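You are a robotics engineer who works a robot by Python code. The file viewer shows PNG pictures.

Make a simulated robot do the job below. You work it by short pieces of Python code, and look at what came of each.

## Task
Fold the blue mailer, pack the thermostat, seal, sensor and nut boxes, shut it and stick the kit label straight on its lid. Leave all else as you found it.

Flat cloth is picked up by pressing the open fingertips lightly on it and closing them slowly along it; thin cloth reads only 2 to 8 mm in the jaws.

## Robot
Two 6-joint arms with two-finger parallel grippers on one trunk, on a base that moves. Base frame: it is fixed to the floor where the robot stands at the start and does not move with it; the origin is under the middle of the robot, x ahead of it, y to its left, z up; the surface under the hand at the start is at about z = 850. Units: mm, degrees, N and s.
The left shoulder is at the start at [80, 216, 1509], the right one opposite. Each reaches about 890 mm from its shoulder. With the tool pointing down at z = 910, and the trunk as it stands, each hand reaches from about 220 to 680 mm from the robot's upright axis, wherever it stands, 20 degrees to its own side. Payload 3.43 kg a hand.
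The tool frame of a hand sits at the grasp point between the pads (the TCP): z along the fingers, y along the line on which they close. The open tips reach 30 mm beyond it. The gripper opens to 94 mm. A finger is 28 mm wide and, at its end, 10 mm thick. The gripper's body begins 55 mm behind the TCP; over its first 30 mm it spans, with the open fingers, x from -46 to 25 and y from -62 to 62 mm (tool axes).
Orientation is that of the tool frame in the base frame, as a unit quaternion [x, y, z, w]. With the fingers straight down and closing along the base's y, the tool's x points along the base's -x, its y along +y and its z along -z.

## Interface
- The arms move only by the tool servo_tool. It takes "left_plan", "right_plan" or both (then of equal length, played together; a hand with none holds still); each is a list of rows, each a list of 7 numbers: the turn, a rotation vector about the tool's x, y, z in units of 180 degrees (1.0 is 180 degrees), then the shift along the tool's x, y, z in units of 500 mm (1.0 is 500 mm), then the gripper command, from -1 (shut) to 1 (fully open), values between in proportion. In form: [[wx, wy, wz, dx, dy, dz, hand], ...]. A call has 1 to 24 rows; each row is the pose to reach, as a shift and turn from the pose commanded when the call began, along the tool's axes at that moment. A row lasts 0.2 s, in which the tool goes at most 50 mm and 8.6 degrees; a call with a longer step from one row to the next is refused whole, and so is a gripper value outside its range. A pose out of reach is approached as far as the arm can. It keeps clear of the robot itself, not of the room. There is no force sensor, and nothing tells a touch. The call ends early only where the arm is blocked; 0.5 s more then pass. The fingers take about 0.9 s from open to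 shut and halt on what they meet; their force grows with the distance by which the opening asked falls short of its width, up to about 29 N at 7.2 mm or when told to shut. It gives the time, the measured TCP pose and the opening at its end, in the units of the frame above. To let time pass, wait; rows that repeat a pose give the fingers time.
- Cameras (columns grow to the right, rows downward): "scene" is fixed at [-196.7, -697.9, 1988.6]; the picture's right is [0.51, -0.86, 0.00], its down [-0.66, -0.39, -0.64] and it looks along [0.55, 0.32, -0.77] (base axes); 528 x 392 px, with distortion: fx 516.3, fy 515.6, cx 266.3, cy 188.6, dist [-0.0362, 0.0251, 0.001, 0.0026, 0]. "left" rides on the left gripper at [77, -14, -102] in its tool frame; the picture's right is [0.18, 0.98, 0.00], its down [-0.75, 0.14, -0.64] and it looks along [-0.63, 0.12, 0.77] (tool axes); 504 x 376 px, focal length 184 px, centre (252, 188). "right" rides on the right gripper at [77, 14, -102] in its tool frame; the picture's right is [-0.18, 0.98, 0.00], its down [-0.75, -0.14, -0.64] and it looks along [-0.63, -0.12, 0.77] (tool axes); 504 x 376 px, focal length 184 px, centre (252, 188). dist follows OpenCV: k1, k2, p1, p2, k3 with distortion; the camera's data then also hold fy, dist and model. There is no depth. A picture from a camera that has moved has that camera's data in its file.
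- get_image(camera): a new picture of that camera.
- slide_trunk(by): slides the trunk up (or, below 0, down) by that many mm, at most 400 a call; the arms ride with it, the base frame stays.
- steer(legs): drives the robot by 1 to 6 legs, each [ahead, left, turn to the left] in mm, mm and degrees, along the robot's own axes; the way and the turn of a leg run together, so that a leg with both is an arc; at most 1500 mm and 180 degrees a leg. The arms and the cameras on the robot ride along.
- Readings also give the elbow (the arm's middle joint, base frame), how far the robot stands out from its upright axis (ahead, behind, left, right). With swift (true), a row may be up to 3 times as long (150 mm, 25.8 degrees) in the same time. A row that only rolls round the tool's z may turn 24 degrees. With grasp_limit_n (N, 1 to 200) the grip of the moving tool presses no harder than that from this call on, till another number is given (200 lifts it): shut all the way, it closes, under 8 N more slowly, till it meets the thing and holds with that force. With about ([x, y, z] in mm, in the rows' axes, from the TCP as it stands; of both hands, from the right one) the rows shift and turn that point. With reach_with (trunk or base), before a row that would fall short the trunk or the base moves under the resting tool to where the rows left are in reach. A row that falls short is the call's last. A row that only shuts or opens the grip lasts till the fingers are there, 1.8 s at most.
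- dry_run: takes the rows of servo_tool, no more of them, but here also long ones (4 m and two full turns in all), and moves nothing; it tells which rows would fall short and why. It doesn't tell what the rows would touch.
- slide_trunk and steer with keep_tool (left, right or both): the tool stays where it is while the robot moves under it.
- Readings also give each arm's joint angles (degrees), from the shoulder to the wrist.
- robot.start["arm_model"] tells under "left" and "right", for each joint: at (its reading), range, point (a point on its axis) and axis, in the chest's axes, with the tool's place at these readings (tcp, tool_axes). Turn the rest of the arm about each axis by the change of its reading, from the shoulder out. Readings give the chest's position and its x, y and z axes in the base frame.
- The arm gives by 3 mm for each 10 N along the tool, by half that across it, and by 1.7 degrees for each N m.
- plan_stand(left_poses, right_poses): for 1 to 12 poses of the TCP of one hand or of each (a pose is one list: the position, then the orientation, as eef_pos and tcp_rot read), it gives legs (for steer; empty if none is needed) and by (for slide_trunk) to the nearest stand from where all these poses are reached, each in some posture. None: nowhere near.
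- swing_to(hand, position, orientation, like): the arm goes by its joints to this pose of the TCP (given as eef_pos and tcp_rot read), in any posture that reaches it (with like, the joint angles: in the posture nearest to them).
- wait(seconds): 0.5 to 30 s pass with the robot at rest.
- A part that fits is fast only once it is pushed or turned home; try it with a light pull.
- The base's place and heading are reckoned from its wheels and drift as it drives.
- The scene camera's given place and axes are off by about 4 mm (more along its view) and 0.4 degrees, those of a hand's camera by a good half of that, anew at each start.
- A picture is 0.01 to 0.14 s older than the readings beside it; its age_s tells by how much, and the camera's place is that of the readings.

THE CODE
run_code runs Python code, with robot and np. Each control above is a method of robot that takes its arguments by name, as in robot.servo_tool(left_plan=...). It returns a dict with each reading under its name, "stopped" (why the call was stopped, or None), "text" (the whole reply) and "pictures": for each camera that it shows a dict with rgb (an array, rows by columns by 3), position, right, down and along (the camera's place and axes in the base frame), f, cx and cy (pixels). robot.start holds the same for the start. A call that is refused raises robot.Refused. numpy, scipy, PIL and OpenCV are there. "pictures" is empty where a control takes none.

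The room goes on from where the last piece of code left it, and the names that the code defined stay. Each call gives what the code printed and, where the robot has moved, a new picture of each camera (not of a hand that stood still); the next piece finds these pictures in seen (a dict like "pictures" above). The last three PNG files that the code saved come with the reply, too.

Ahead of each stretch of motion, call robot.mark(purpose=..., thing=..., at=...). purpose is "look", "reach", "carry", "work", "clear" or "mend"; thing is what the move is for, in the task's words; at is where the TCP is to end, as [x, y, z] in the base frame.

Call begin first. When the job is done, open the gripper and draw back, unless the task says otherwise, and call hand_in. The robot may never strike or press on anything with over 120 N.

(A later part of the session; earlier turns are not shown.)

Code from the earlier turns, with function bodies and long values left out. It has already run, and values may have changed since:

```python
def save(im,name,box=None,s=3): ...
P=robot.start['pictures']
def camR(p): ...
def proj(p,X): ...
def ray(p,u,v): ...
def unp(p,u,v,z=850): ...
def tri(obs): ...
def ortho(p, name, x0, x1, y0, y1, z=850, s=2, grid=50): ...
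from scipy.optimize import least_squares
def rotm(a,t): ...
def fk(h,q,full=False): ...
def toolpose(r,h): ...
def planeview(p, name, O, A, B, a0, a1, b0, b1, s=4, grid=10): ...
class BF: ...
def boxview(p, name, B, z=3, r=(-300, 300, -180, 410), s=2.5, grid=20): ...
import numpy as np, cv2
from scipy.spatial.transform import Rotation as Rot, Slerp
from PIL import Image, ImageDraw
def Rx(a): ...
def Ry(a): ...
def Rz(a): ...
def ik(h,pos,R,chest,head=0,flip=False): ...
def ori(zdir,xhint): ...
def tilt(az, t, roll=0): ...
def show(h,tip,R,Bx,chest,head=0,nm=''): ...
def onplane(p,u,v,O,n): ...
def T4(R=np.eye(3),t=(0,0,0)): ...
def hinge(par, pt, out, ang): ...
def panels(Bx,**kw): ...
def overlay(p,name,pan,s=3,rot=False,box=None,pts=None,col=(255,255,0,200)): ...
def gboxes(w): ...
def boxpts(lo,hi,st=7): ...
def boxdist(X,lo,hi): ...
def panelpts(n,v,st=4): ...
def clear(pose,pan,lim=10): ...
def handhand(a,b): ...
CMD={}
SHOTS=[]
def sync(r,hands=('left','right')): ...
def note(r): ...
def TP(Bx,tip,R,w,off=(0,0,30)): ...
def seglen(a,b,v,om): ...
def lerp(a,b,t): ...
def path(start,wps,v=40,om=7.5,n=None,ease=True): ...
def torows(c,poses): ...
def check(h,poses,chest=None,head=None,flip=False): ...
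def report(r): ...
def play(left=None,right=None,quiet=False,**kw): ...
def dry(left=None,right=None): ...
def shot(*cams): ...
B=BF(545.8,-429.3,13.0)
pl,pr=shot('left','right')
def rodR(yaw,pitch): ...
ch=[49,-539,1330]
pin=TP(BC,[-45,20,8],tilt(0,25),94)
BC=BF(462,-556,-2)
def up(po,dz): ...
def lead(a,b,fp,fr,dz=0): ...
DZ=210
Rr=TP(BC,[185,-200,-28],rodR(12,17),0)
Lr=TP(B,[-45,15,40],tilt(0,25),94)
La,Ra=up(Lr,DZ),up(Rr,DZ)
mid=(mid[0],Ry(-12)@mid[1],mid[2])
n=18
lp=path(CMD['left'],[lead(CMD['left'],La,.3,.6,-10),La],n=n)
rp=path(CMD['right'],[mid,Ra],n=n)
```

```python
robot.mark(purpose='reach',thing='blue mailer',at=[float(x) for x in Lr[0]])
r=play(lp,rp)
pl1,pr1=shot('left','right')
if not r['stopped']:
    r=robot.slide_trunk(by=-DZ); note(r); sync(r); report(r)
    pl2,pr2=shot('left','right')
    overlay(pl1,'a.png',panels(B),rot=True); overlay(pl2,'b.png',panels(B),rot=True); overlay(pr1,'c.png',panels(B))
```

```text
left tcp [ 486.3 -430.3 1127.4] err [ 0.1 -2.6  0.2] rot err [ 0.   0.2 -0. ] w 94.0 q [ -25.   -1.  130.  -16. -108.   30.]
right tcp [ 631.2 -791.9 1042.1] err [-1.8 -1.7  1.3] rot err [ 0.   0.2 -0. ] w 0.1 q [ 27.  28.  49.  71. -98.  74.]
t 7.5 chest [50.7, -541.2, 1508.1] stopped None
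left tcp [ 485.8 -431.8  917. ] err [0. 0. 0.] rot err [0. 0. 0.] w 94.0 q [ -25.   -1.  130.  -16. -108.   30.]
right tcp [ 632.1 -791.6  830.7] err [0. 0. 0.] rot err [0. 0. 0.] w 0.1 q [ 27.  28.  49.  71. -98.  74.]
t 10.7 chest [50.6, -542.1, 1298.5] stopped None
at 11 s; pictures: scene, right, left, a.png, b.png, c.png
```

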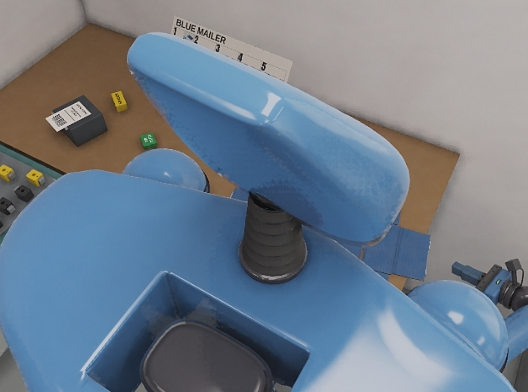

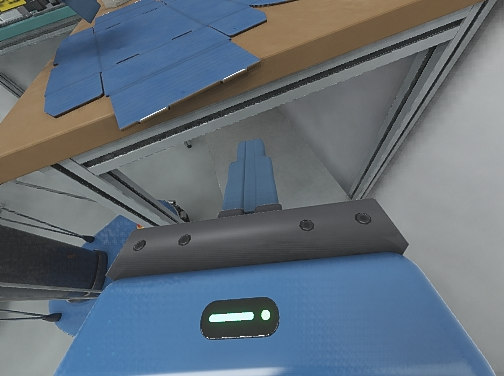

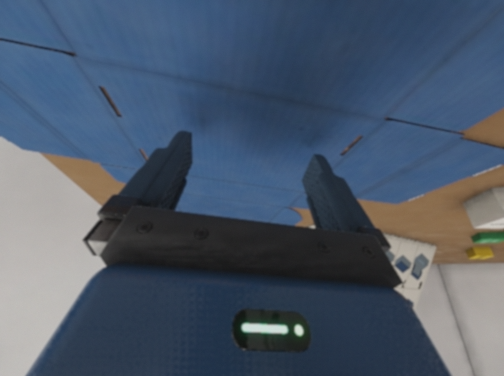

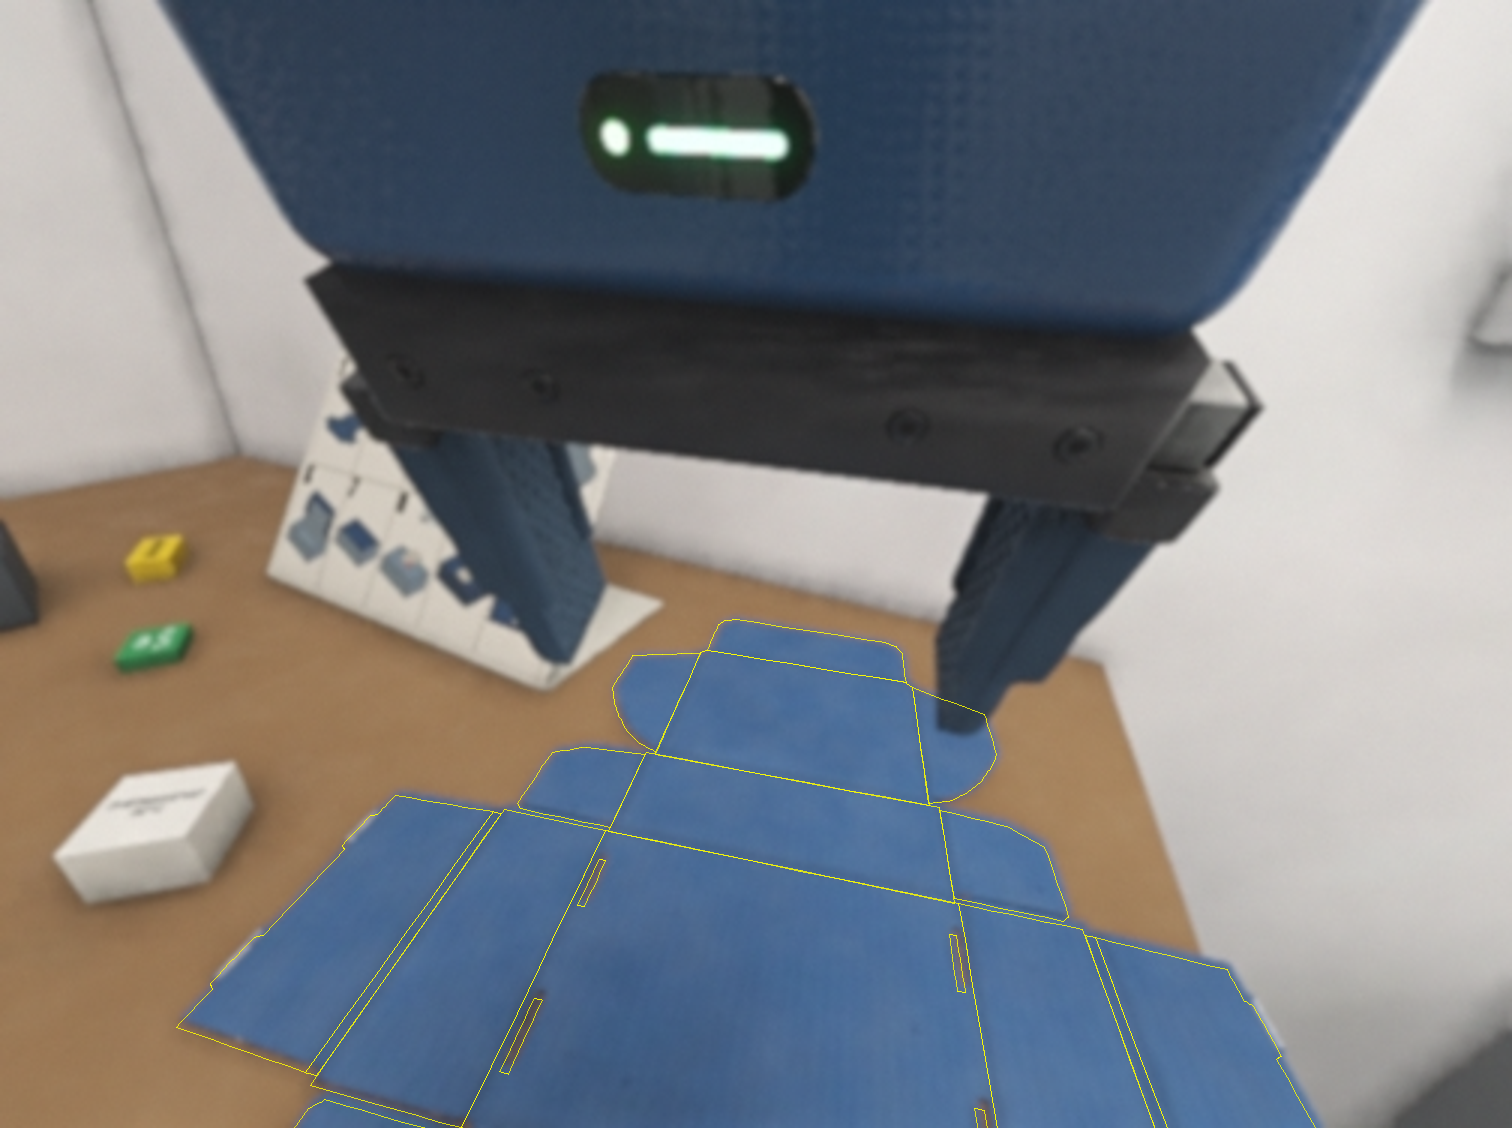

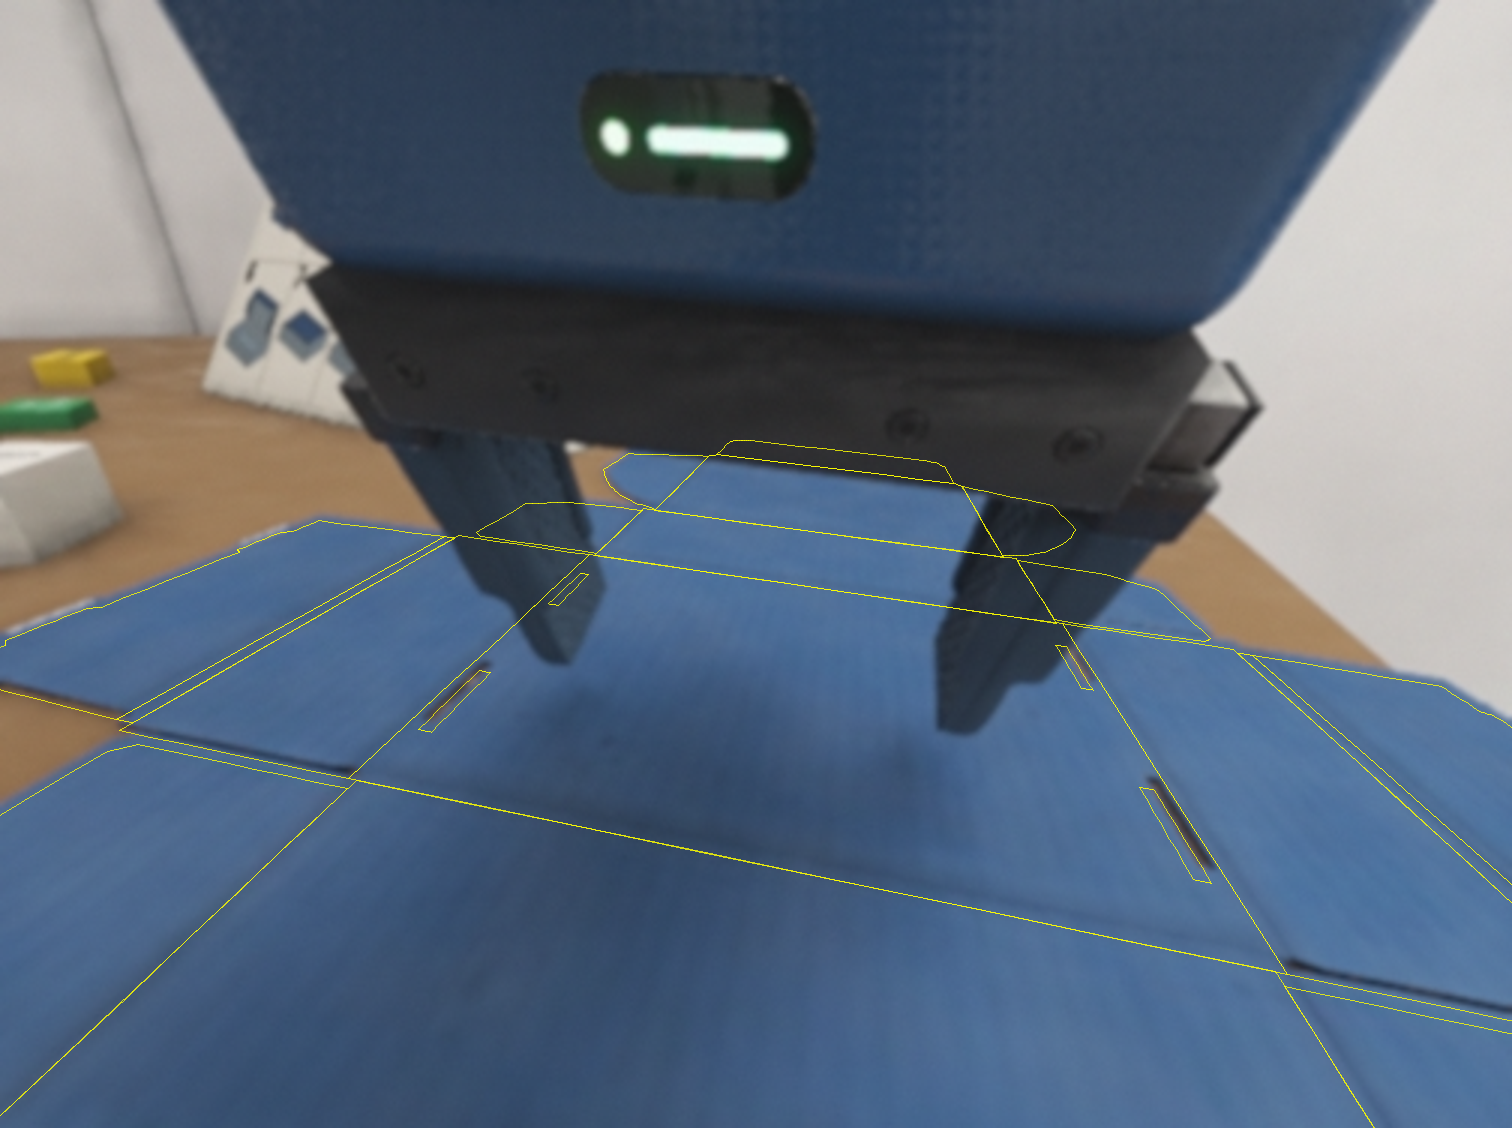

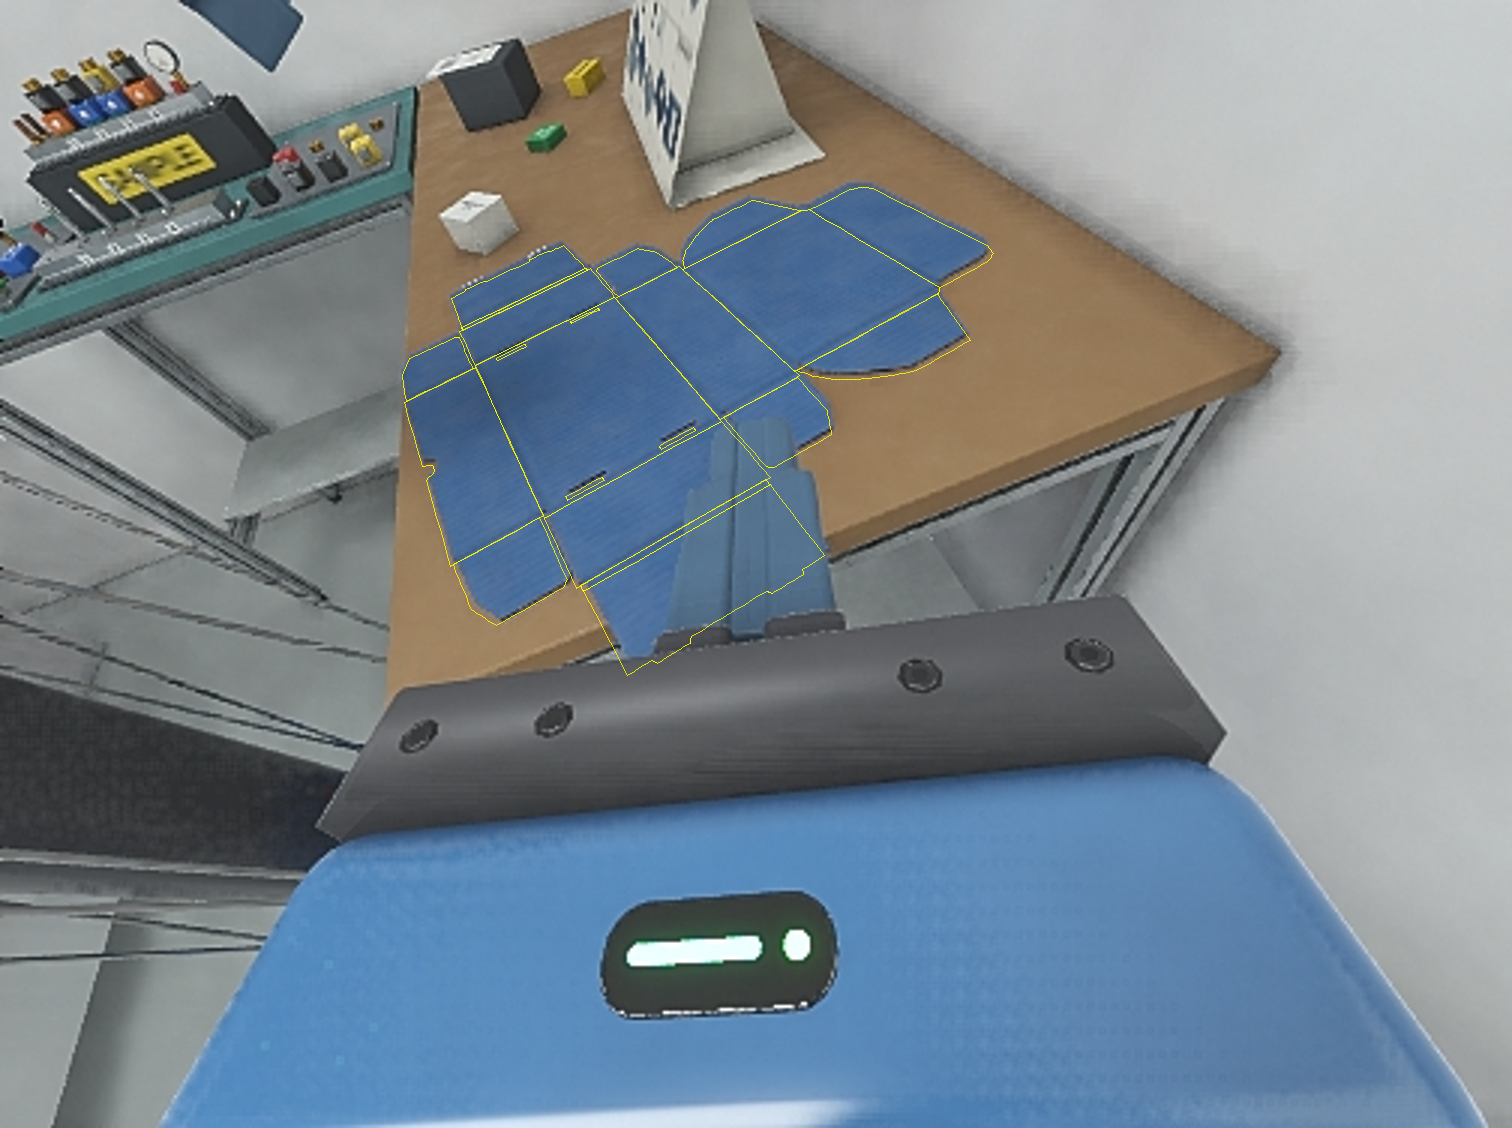

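```python
from scipy.ndimage import map_coordinates, gaussian_filter
CAL={'left':np.zeros(6),'right':np.zeros(6)}
def cal(p,c=None):
    if p['cam']=='scene': return p
    c=CAL[p['cam']] if c is None else c
    q=dict(p); R=camR(p); q['position']=np.array(p['position'])+c[:3]@R
    R2=Rot.from_rotvec(np.radians(c[3:])).as_matrix()@R; q['right'],q['down'],q['along']=R2
    return q
def gmask(p,w):
    m=np.zeros(p['rgb'].shape[:2],np.uint8); pos,R=p['tool']
    for g,(lo,hi) in gboxes(w).items():
        if g[0] in 'fg':
            C=np.array([[x,y,z] for x in(lo[0]-3,hi[0]+3) for y in(lo[1]-4,hi[1]+4) for z in(lo[2]-2,hi[2]+5)])@R.T+pos
            cv2.fillConvexPoly(m,cv2.convexHull(proj(p,C).astype(np.int32)),1)
    poly=np.array([[100,280],[112,222],[128,217],[378,188],[412,203],[416,255],[500,376],[45,376]])
    if p['cam']=='left': poly=np.array([[80,240],[100,200],[128,200],[378,220],[395,232],[408,285],[458,376],[20,376],[98,268]])
    cv2.fillPoly(m,[poly.astype(np.int32)],1); return m
def outline(pan):
    E=[]
    for n,v in pan.items():
        X=v[0]+v[1][:3,2]*1.2
        for i in range(len(X)):
            a,b=X[i],X[(i+1)%len(X)]; L=np.linalg.norm(b-a)
            if L<20: continue
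            for t in np.arange(5,L-4,6): E.append((n,i,a+(b-a)*t/L,(b-a)/L))
    return E
def measure(p,pts,dirs,w,rng=5,thr=5):
    im=p['rgb'].astype(float); bl=gaussian_filter((im[...,2]-im[...,0])/(im.sum(2)+30)*300,.6); m=gmask(p,w)
    pc=cal(p); uv=proj(pc,pts); t=proj(pc,pts+dirs)-uv; t/=np.linalg.norm(t,axis=1)[:,None]+1e-9; nn=np.c_[-t[:,1],t[:,0]]
    out=[]; s=np.arange(-rng,rng+.01,.25)
    for i in range(len(pts)):
        q=uv[i]+s[:,None]*nn[i]
        if q.min()<2 or q[:,0].max()>501 or q[:,1].max()>373: continue
        if m[q[:,1].astype(int),q[:,0].astype(int)].any(): continue
        pr_=map_coordinates(bl,[q[:,1],q[:,0]],order=1)
        if abs(pr_[0]-pr_[-1])<45: continue
        g=np.abs(np.gradient(pr_)); k=g.argmax(); lo,hi=max(0,k-6),min(len(s),k+7)
        out.append((i,uv[i]+nn[i]*(s[lo:hi]@g[lo:hi]/g[lo:hi].sum()),nn[i]))
    return out
views=[(SHOTS[1],94,1),(pl,94,0),(pr,94,0),(pl1,94,0),(pr1,0,0),(pl2,94,0),(pr2,0,0)]
E=[e for e in outline(panels(BF(0,0,0,0))) if not e[0].startswith('slot')]
EP=np.array([e[2] for e in E]); ED=np.array([e[3] for e in E])
x=np.r_[B.x,B.y,B.a,850,0,0,0,np.zeros(12)]
def Bof(x,k): return BF(x[0]+k*x[4],x[1]+k*x[5],x[2]+k*x[6],x[3])
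groups=sorted({(e[0][0] if e[0][0] in 'eidst' and e[0]!='tuck' else e[0],e[1]) for e in E}); 
gi=np.array([groups.index((e[0][0] if e[0][0] in 'eidst' and e[0]!='tuck' else e[0],e[1])) for e in E])
# outward normals in the flat blank
pan0=panels(BF(0,0,0,0)); EN=np.cross(ED,[0,0,1.])
for i,e in enumerate(E):
    if (e[2]-pan0[e[0]][0].mean(0))@EN[i]<0: EN[i]*=-1
x=np.r_[x,np.zeros(len(groups))]
for it in range(3):
    M=[measure(p,Bof(x,k).w(EP),ED@Bof(x,k).R.T,w,rng=5 if it==0 else 4) for p,w,k in views]
    def res(x):
        out=[]; PP=EP+EN*x[19:][gi][:,None]
        for (p,w,k),m in zip(views,M):
            if not m: continue
            c=x[7:13] if p['cam']=='left' else x[13:19]
            idx=[a[0] for a in m]; uv=proj(cal(p,c),Bof(x,k).w(PP[idx]))
            out.append(((uv-np.array([a[1] for a in m]))*np.array([a[2] for a in m])).sum(1)/.6)
        out+= [x[7:10]/1.2,x[10:13]/.12,x[13:16]/1.2,x[16:19]/.12,x[19:]/.4,x[4:6]/3,x[6:7]/.3]
        return np.concatenate(out)
    s=least_squares(res,x,loss='soft_l1'); x=s.x; CAL['left']=x[7:13].copy(); CAL['right']=x[13:19].copy()
    print([len(m) for m in M],np.std(s.fun).round(2),x[:19].round(2))
print({g:round(v,1) for g,v in zip(groups,x[19:]) if abs(v)>.05})
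B=Bof(x,0)
p0,R0=pr['tool']; a1=planeview(cal(pr),None,p0+R0[:,0]*14,R0[:,1],R0[:,2],-80,80,-30,50,s=8)
p0,R0=pl['tool']; a2=planeview(cal(pl),None,p0+R0[:,0]*14,R0[:,1],R0[:,2],-80,80,-30,50,s=8)
Image.fromarray(np.vstack([np.array(a1),np.array(a2)])).save('a.png')
boxview(cal(pl2),'b.png',B,z=2.4,r=(-200,200,-130,100),s=4,grid=10)
```

```text
[146, 88, 111, 178, 243, 63, 136] 1.57 [ 5.4738e+02 -4.2797e+02  1.3120e+01  8.5140e+02 -2.8900e+00 -3.0600e+00
 -2.6000e-01  1.2900e+00 -4.0000e-02 -4.5000e-01  1.5000e-01 -2.2000e-01
  6.0000e-02 -1.2500e+00  8.7000e-01 -3.5900e+00  1.6000e-01 -1.0000e-02
 -3.9000e-01]
[146, 91, 106, 186, 245, 58, 134] 1.12 [ 5.4760e+02 -4.2772e+02  1.3140e+01  8.5101e+02 -2.8400e+00 -3.0900e+00
 -3.0000e-01  1.8300e+00 -2.4000e-01  3.0000e-02  1.5000e-01 -2.1000e-01
  8.0000e-02 -1.0300e+00  8.5000e-01 -3.1100e+00  1.6000e-01 -1.0000e-02
 -3.9000e-01]
[146, 91, 106, 186, 245, 58, 134] 1.13 [ 5.4762e+02 -4.2768e+02  1.3150e+01  8.5096e+02 -2.8400e+00 -3.1200e+00
 -3.1000e-01  1.8800e+00 -2.5000e-01  9.0000e-02  1.4000e-01 -2.1000e-01
  8.0000e-02 -1.0000e+00  8.2000e-01 -3.0600e+00  1.6000e-01 -1.0000e-02
 -4.0000e-01]
{('b', 2): np.float64(0.3), ('base', 0): np.float64(-3.3), ('base', 2): np.float64(-3.1), ('d', 2): np.float64(0.3), ('d', 3): np.float64(0.3), ('d', 4): np.float64(0.2), ('d', 5): np.float64(-0.2), ('d', 6): np.float64(-1.1), ('d', 7): np.float64(-3.7), ('e', 0): np.float64(0.1), ('e', 2): np.float64(0.7), ('e', 3): np.float64(0.1), ('e', 4): np.float64(0.5), ('e', 5): np.float64(-0.4), ('f', 1): np.float64(0.2), ('f', 5): np.float64(0.2), ('i', 0): np.float64(0.5), ('i', 3): np.float64(-1.4), ('i', 5): np.float64(1.3), ('i', 7): np.float64(-1.9), ('i', 10): np.float64(0.9), ('i', 11): np.float64(-0.2), ('lid', 0): np.float64(0.4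), ('lid', 2): np.float64(0.3), ('lid', 4): np.float64(1.1), ('s', 1): np.float64(1.5), ('s', 2): np.float64(0.5), ('s', 3): np.float64(3.3), ('t', 1): np.float64(0.2), ('t', 3): np.float64(-0.2), ('tuck', 0): np.float64(-0.2), ('tuck', 3): np.float64(-0.9), ('tuck', 6): np.float64(-0.3), ('tuck', 7): np.float64(-0.3)}
at 11 s; pictures: a.png, b.png
```

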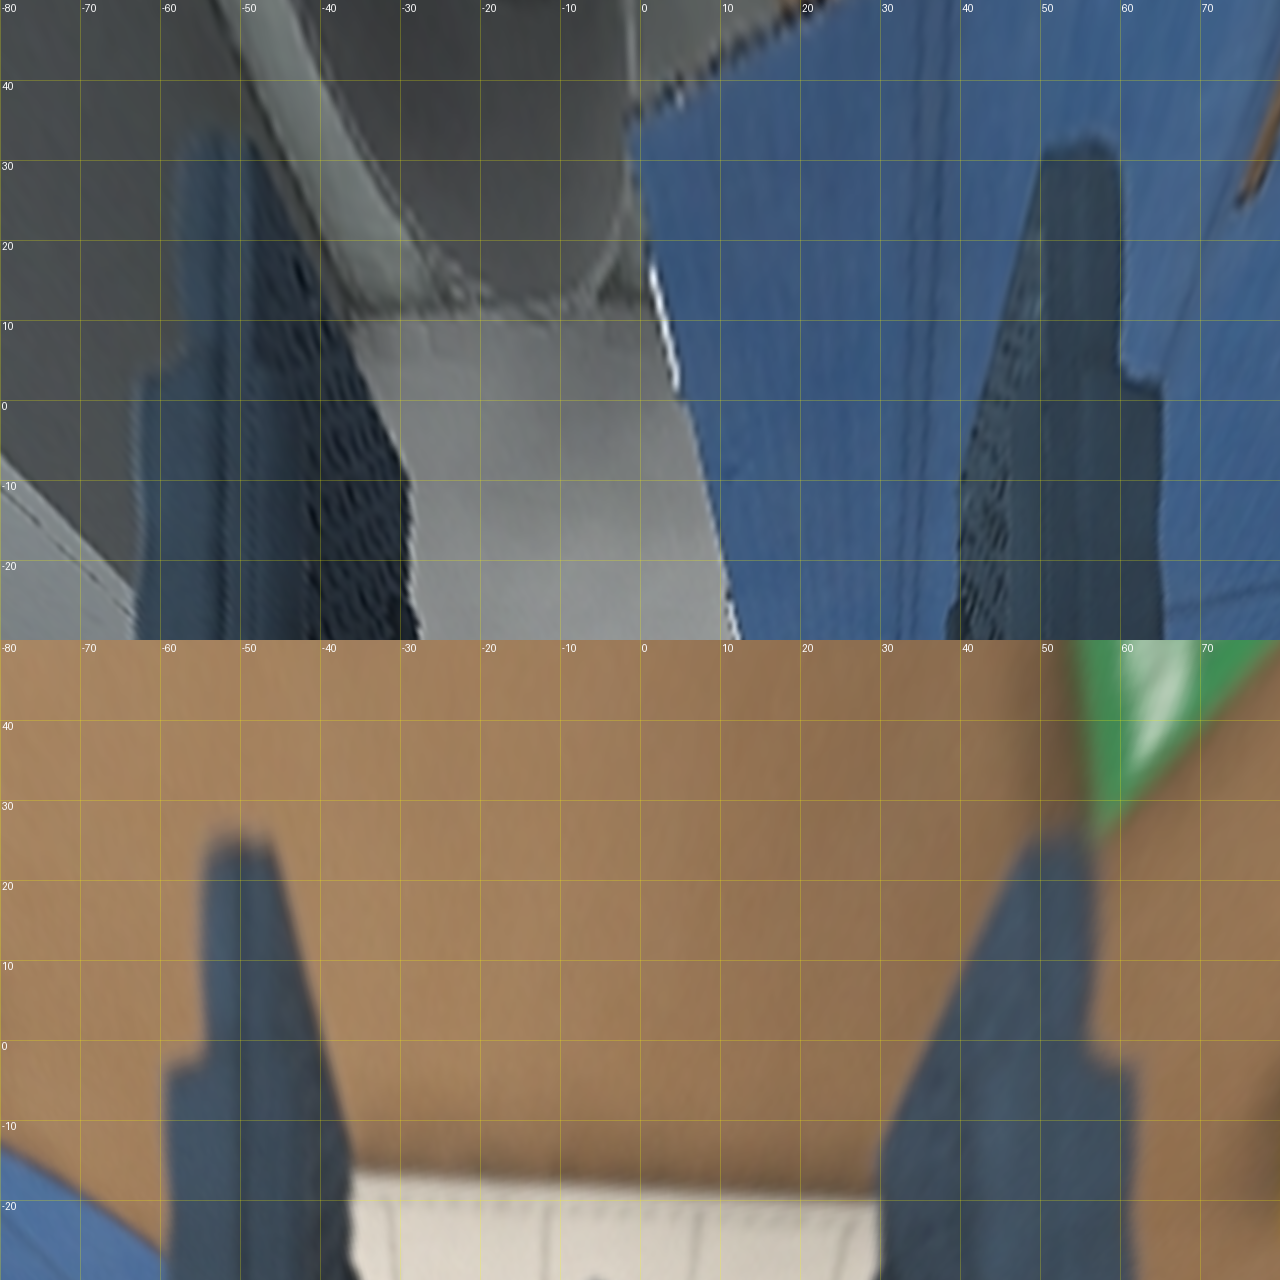

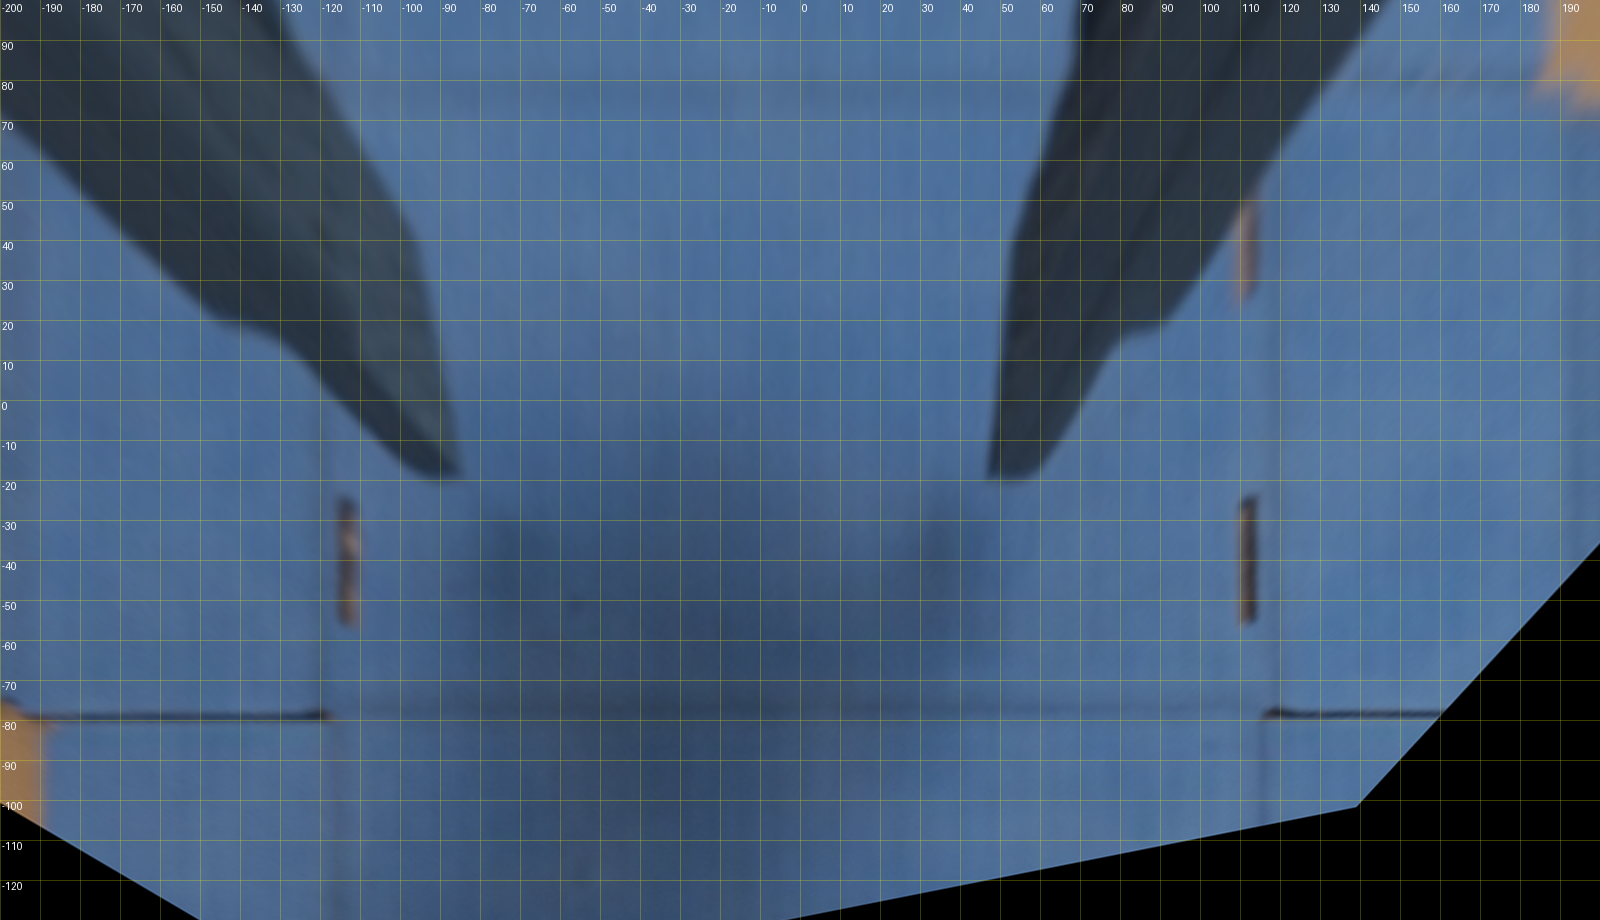

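```python
def zoom(p,name,box,s=12,grid=10,pts=None,gain=1.):
    a=Image.fromarray(np.clip(p['rgb']*gain,0,255).astype(np.uint8)).crop(box); a=a.resize((a.width*s,a.height*s),Image.BICUBIC); d=ImageDraw.Draw(a,'RGBA')
    for u in range(-(-box[0]//grid)*grid,box[2],grid):
        X=(u-box[0]+.5)*s; d.line([(X,0),(X,a.height)],fill=(255,255,0,50)); d.text((X+2,2),str(u),fill=(255,0,0))
    for v in range(-(-box[1]//grid)*grid,box[3],grid):
        Y=(v-box[1]+.5)*s; d.line([(0,Y),(a.width,Y)],fill=(255,255,0,50)); d.text((2,Y),str(v),fill=(255,0,0))
    if pts is not None:
        for u,v in (proj(p,np.array(pts,float))-box[:2]+.5)*s: d.ellipse([u-3,v-3,u+3,v+3],outline=(255,0,0,255))
    if name: a.save(name)
    return a
FC=np.array([[14,-47,30],[-14,-47,30],[14,47,30],[-14,47,30.]])
pR0=SHOTS[1]; pL0=SHOTS[0]
for p,nm in((pR0,'a.png'),(pL0,'b.png')):
    pts=FC@p['tool'][1].T+p['tool'][0]; print(proj(cal(p),pts).round(1))
    zoom(cal(p),nm,(165,115,345,195),s=10,pts=pts,gain=1.3)
```

```text
[[191.9 151.4]
 [204.1 178.2]
 [308.9 130.1]
 [308.7 161.2]]
[[188.7 130. ]
 [189.6 161.8]
 [308.4 151.2]
 [296.4 178.5]]
at 11 s; pictures: a.png, b.png
```

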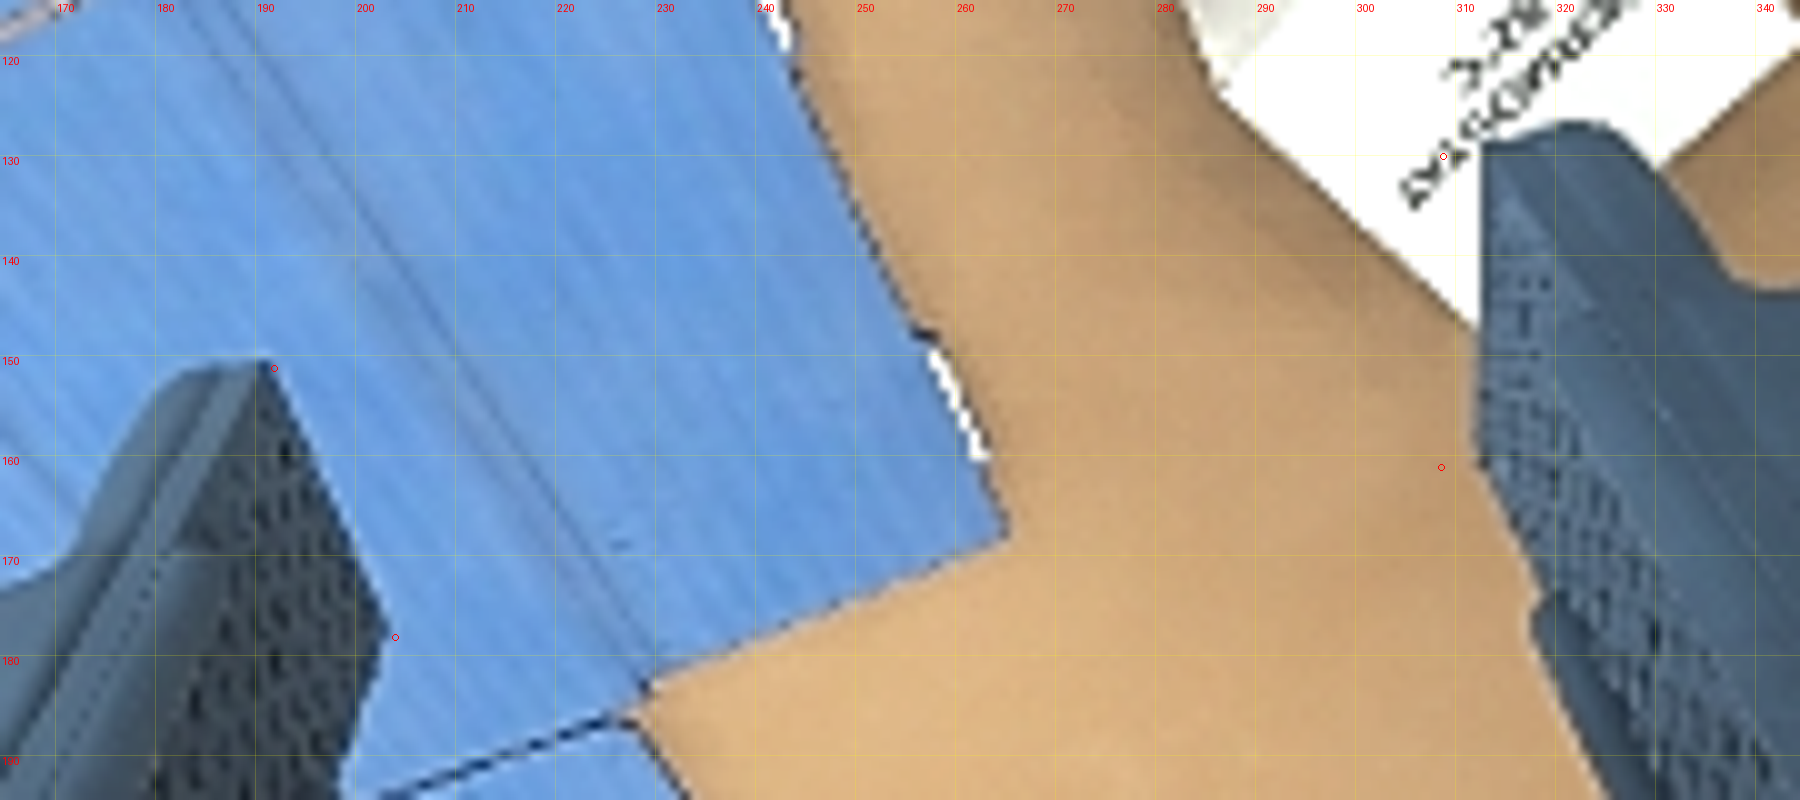

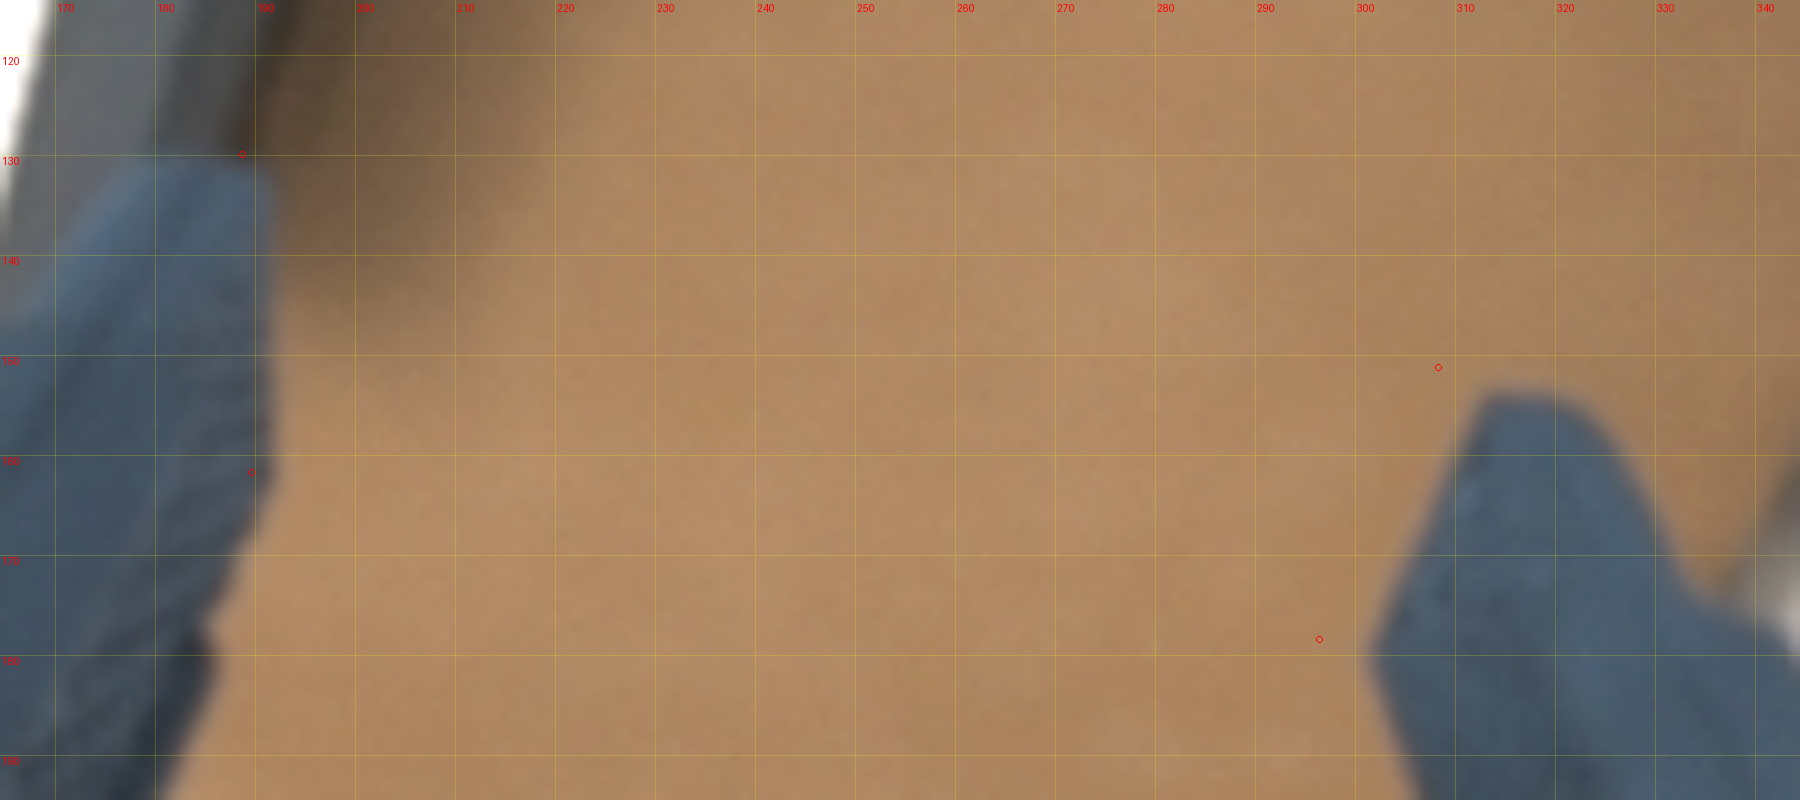

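```python
FUV={'right':np.array([(191.4,150.4),(203.3,177.5),(312.6,128.7),(312.0,160.0)]),'left':np.array([(191.5,131.5),(192.0,162.5),(312.7,153.3),(301.2,180.0)])}
good={('b',2),('d',2),('d',3),('d',4),('d',5),('d',6),('e',2),('e',3),('e',4),('f',1),('f',5),('i',0),('i',5),('i',10),('tuck',0),('tuck',3),('tuck',6)}
ok=np.array([groups[g] in good for g in gi])
x=np.r_[x[:19],np.zeros(len(groups)),0,0]
for it in range(3):
    M=[[a for a in measure(p,Bof(x,k).w(EP),ED@Bof(x,k).R.T,w,rng=4) if ok[a[0]]] for p,w,k in views]
    def res(x):
        out=[]; PP=EP+EN*x[19:-2][gi][:,None]
        for (p,w,k),m in zip(views,M):
            c=x[7:13] if p['cam']=='left' else x[13:19]
            idx=[a[0] for a in m]; uv=proj(cal(p,c),Bof(x,k).w(PP[idx]))
            out.append(((uv-np.array([a[1] for a in m]))*np.array([a[2] for a in m])).sum(1)/1.5)
        F=FC+np.c_[np.zeros(4),np.sign(FC[:,1])*x[-2],np.ones(4)*x[-1]]
        for p,c in((pL0,x[7:13]),(pR0,x[13:19])):
            out.append(((proj(cal(p,c),F@p['tool'][1].T+p['tool'][0])-FUV[p['cam']])/.4).ravel())
        out+= [x[7:10]/1.8,x[10:13]/.25,x[13:16]/1.8,x[16:19]/.25,x[19:-2]/.8,x[4:6]/3,x[6:7]/.3,x[-2:]/.7]
        return np.concatenate(out)
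    s=least_squares(res,x,loss='soft_l1'); x=s.x; CAL['left']=x[7:13].copy(); CAL['right']=x[13:19].copy()
np.set_printoptions(suppress=True,linewidth=160)
print([len(m) for m in M],np.std(s.fun).round(2),x[:19].round(2),x[-2:])
i=0
for m in M: print(np.std(s.fun[i:i+len(m)]*1.5).round(2),end=' '); i+=len(m)
print(s.fun[i:i+16].round(1)*.4)
print({g:round(float(v),1) for g,v in zip(groups,x[19:-2]) if abs(v)>.05})
B=Bof(x,0)
boxview(cal(pl2),'b.png',B,z=2.4,r=(-200,200,-130,100),s=4,grid=10)
overlay(cal(pr2),'a.png',panels(B),s=5,box=(0,0,330,160))
```

```text
[124, 68, 84, 143, 224, 39, 119] 0.32 [ 546.94 -429.19   13.23  851.07   -1.93   -2.25   -0.29   -1.66   -1.59   -1.58    0.27   -0.4     0.03   -2.17    1.58   -2.94    0.09   -0.06   -0.34] [1.63609606 0.29465237]
0.27 0.47 0.31 0.31 0.38 0.76 0.47 [-0.2  -0.04 -0.16  0.24  0.44 -0.28 -0.36 -0.32 -0.04  0.32  0.2   0.08 -0.2   0.08 -0.2   0.08]
{('b', 2): 0.4, ('d', 2): 0.2, ('d', 3): 0.1, ('d', 4): 0.1, ('d', 5): -0.4, ('d', 6): -0.7, ('e', 2): 0.4, ('e', 3): -0.3, ('e', 4): 0.2, ('f', 5): -0.1, ('i', 0): 0.6, ('i', 5): 0.7, ('i', 10): 0.6, ('tuck', 0): -0.3, ('tuck', 3): -0.3, ('tuck', 6): -0.1}
at 11 s; pictures: b.png, a.png
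```

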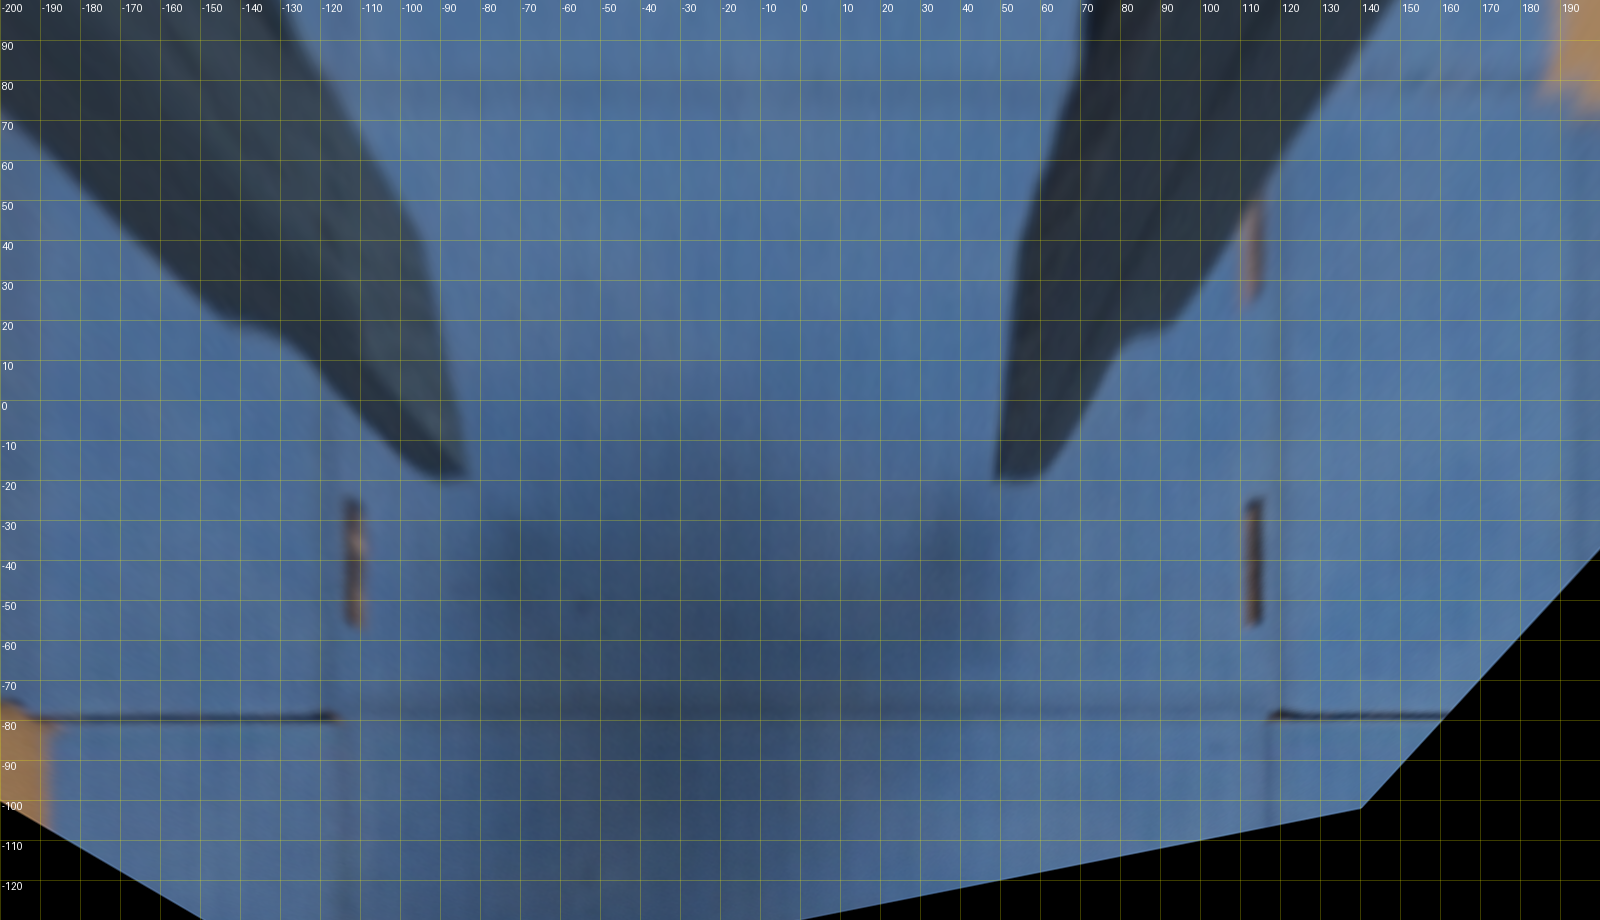

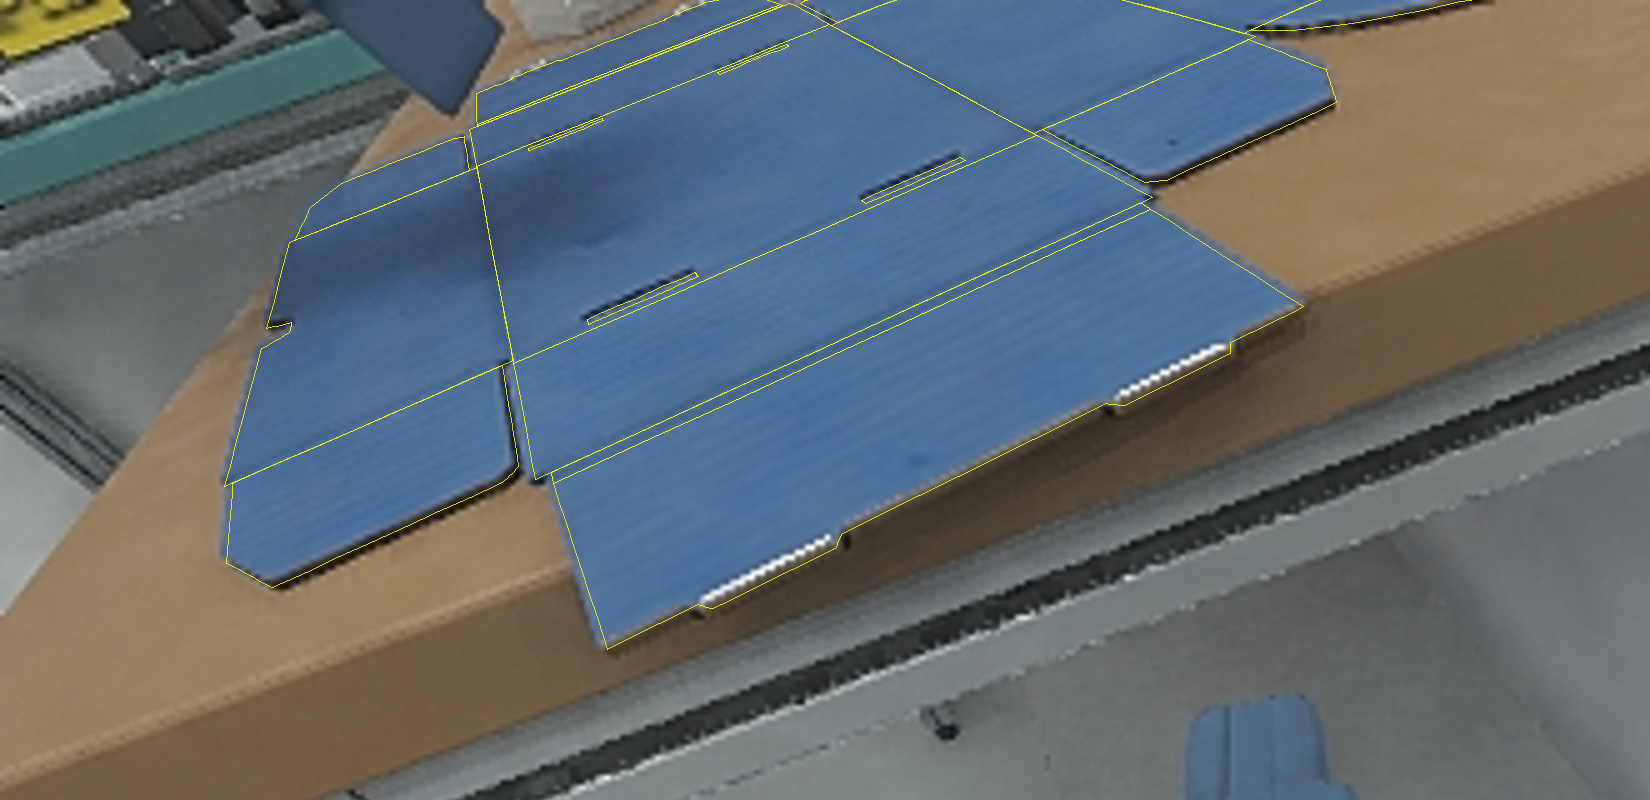

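```python
BC=BF(462,-556,-2,B.z)
PIN=[-45,15,3.8]
robot.mark(purpose='work',thing='blue mailer',at=[float(v) for v in TP(BC,PIN,tilt(0,25),94)[0]])
r=play(left=path(CMD['left'],[TP(B,[-45,15,14],tilt(0,25),94)],v=20)+path(TP(B,[-45,15,14],tilt(0,25),94),[TP(B,PIN,tilt(0,25),94)],n=2))
lp=path(CMD['left'],[TP(BC,PIN,tilt(0,25),94)],v=16); check('left',lp)
e=toolpose(r,'left')[0][2]-CMD['left'][0][2]; print('press',e)
if 2<e<8:
    r=play(left=lp)
pl3,pr3=shot('left','right')
overlay(cal(pl3),'a.png',panels(BC),rot=True); overlay(cal(pr3),'b.png',panels(BC))
```

```text
left tcp [ 487.5 -424.4  887. ] err [0.1 3.4 4.9] rot err [ 0.2 -0.3  0.3] w 93.7 q [ -24.   -4.  126.  -15. -101.   32.]
right tcp [ 630.1 -791.1  833.3] err [-2.   0.5  2.6] rot err [-0.1 -0.   0.1] w 0.1 q [ 27.  28.  49.  71. -98.  74.]
t 11.7 chest [48.7, -541.2, 1299.7] stopped None
left 10 rows; d max 378 min margin 12.6 q min [ -48.   -7.  126.  -18. -102.   32.] max [ -26.   -5.  128.  -15. -100.   39.] step 3.0
press 4.9436203921529795
left tcp [ 405.8 -535.5  886.6] err [0.9 3.5 4.5] rot err [ 0.4 -0.8  0.5] w 94.1 q [ -48.   -7.  129.  -19. -103.   39.]
right tcp [ 631.4 -792.3  831.3] err [-0.7 -0.7  0.6] rot err [ 0.1 -0.   0.2] w 0.1 q [ 27.  28.  49.  71. -98.  74.]
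t 14.1 chest [49.9, -541.4, 1298.8] stopped None
at 14 s; pictures: scene, left, a.png, b.png
```

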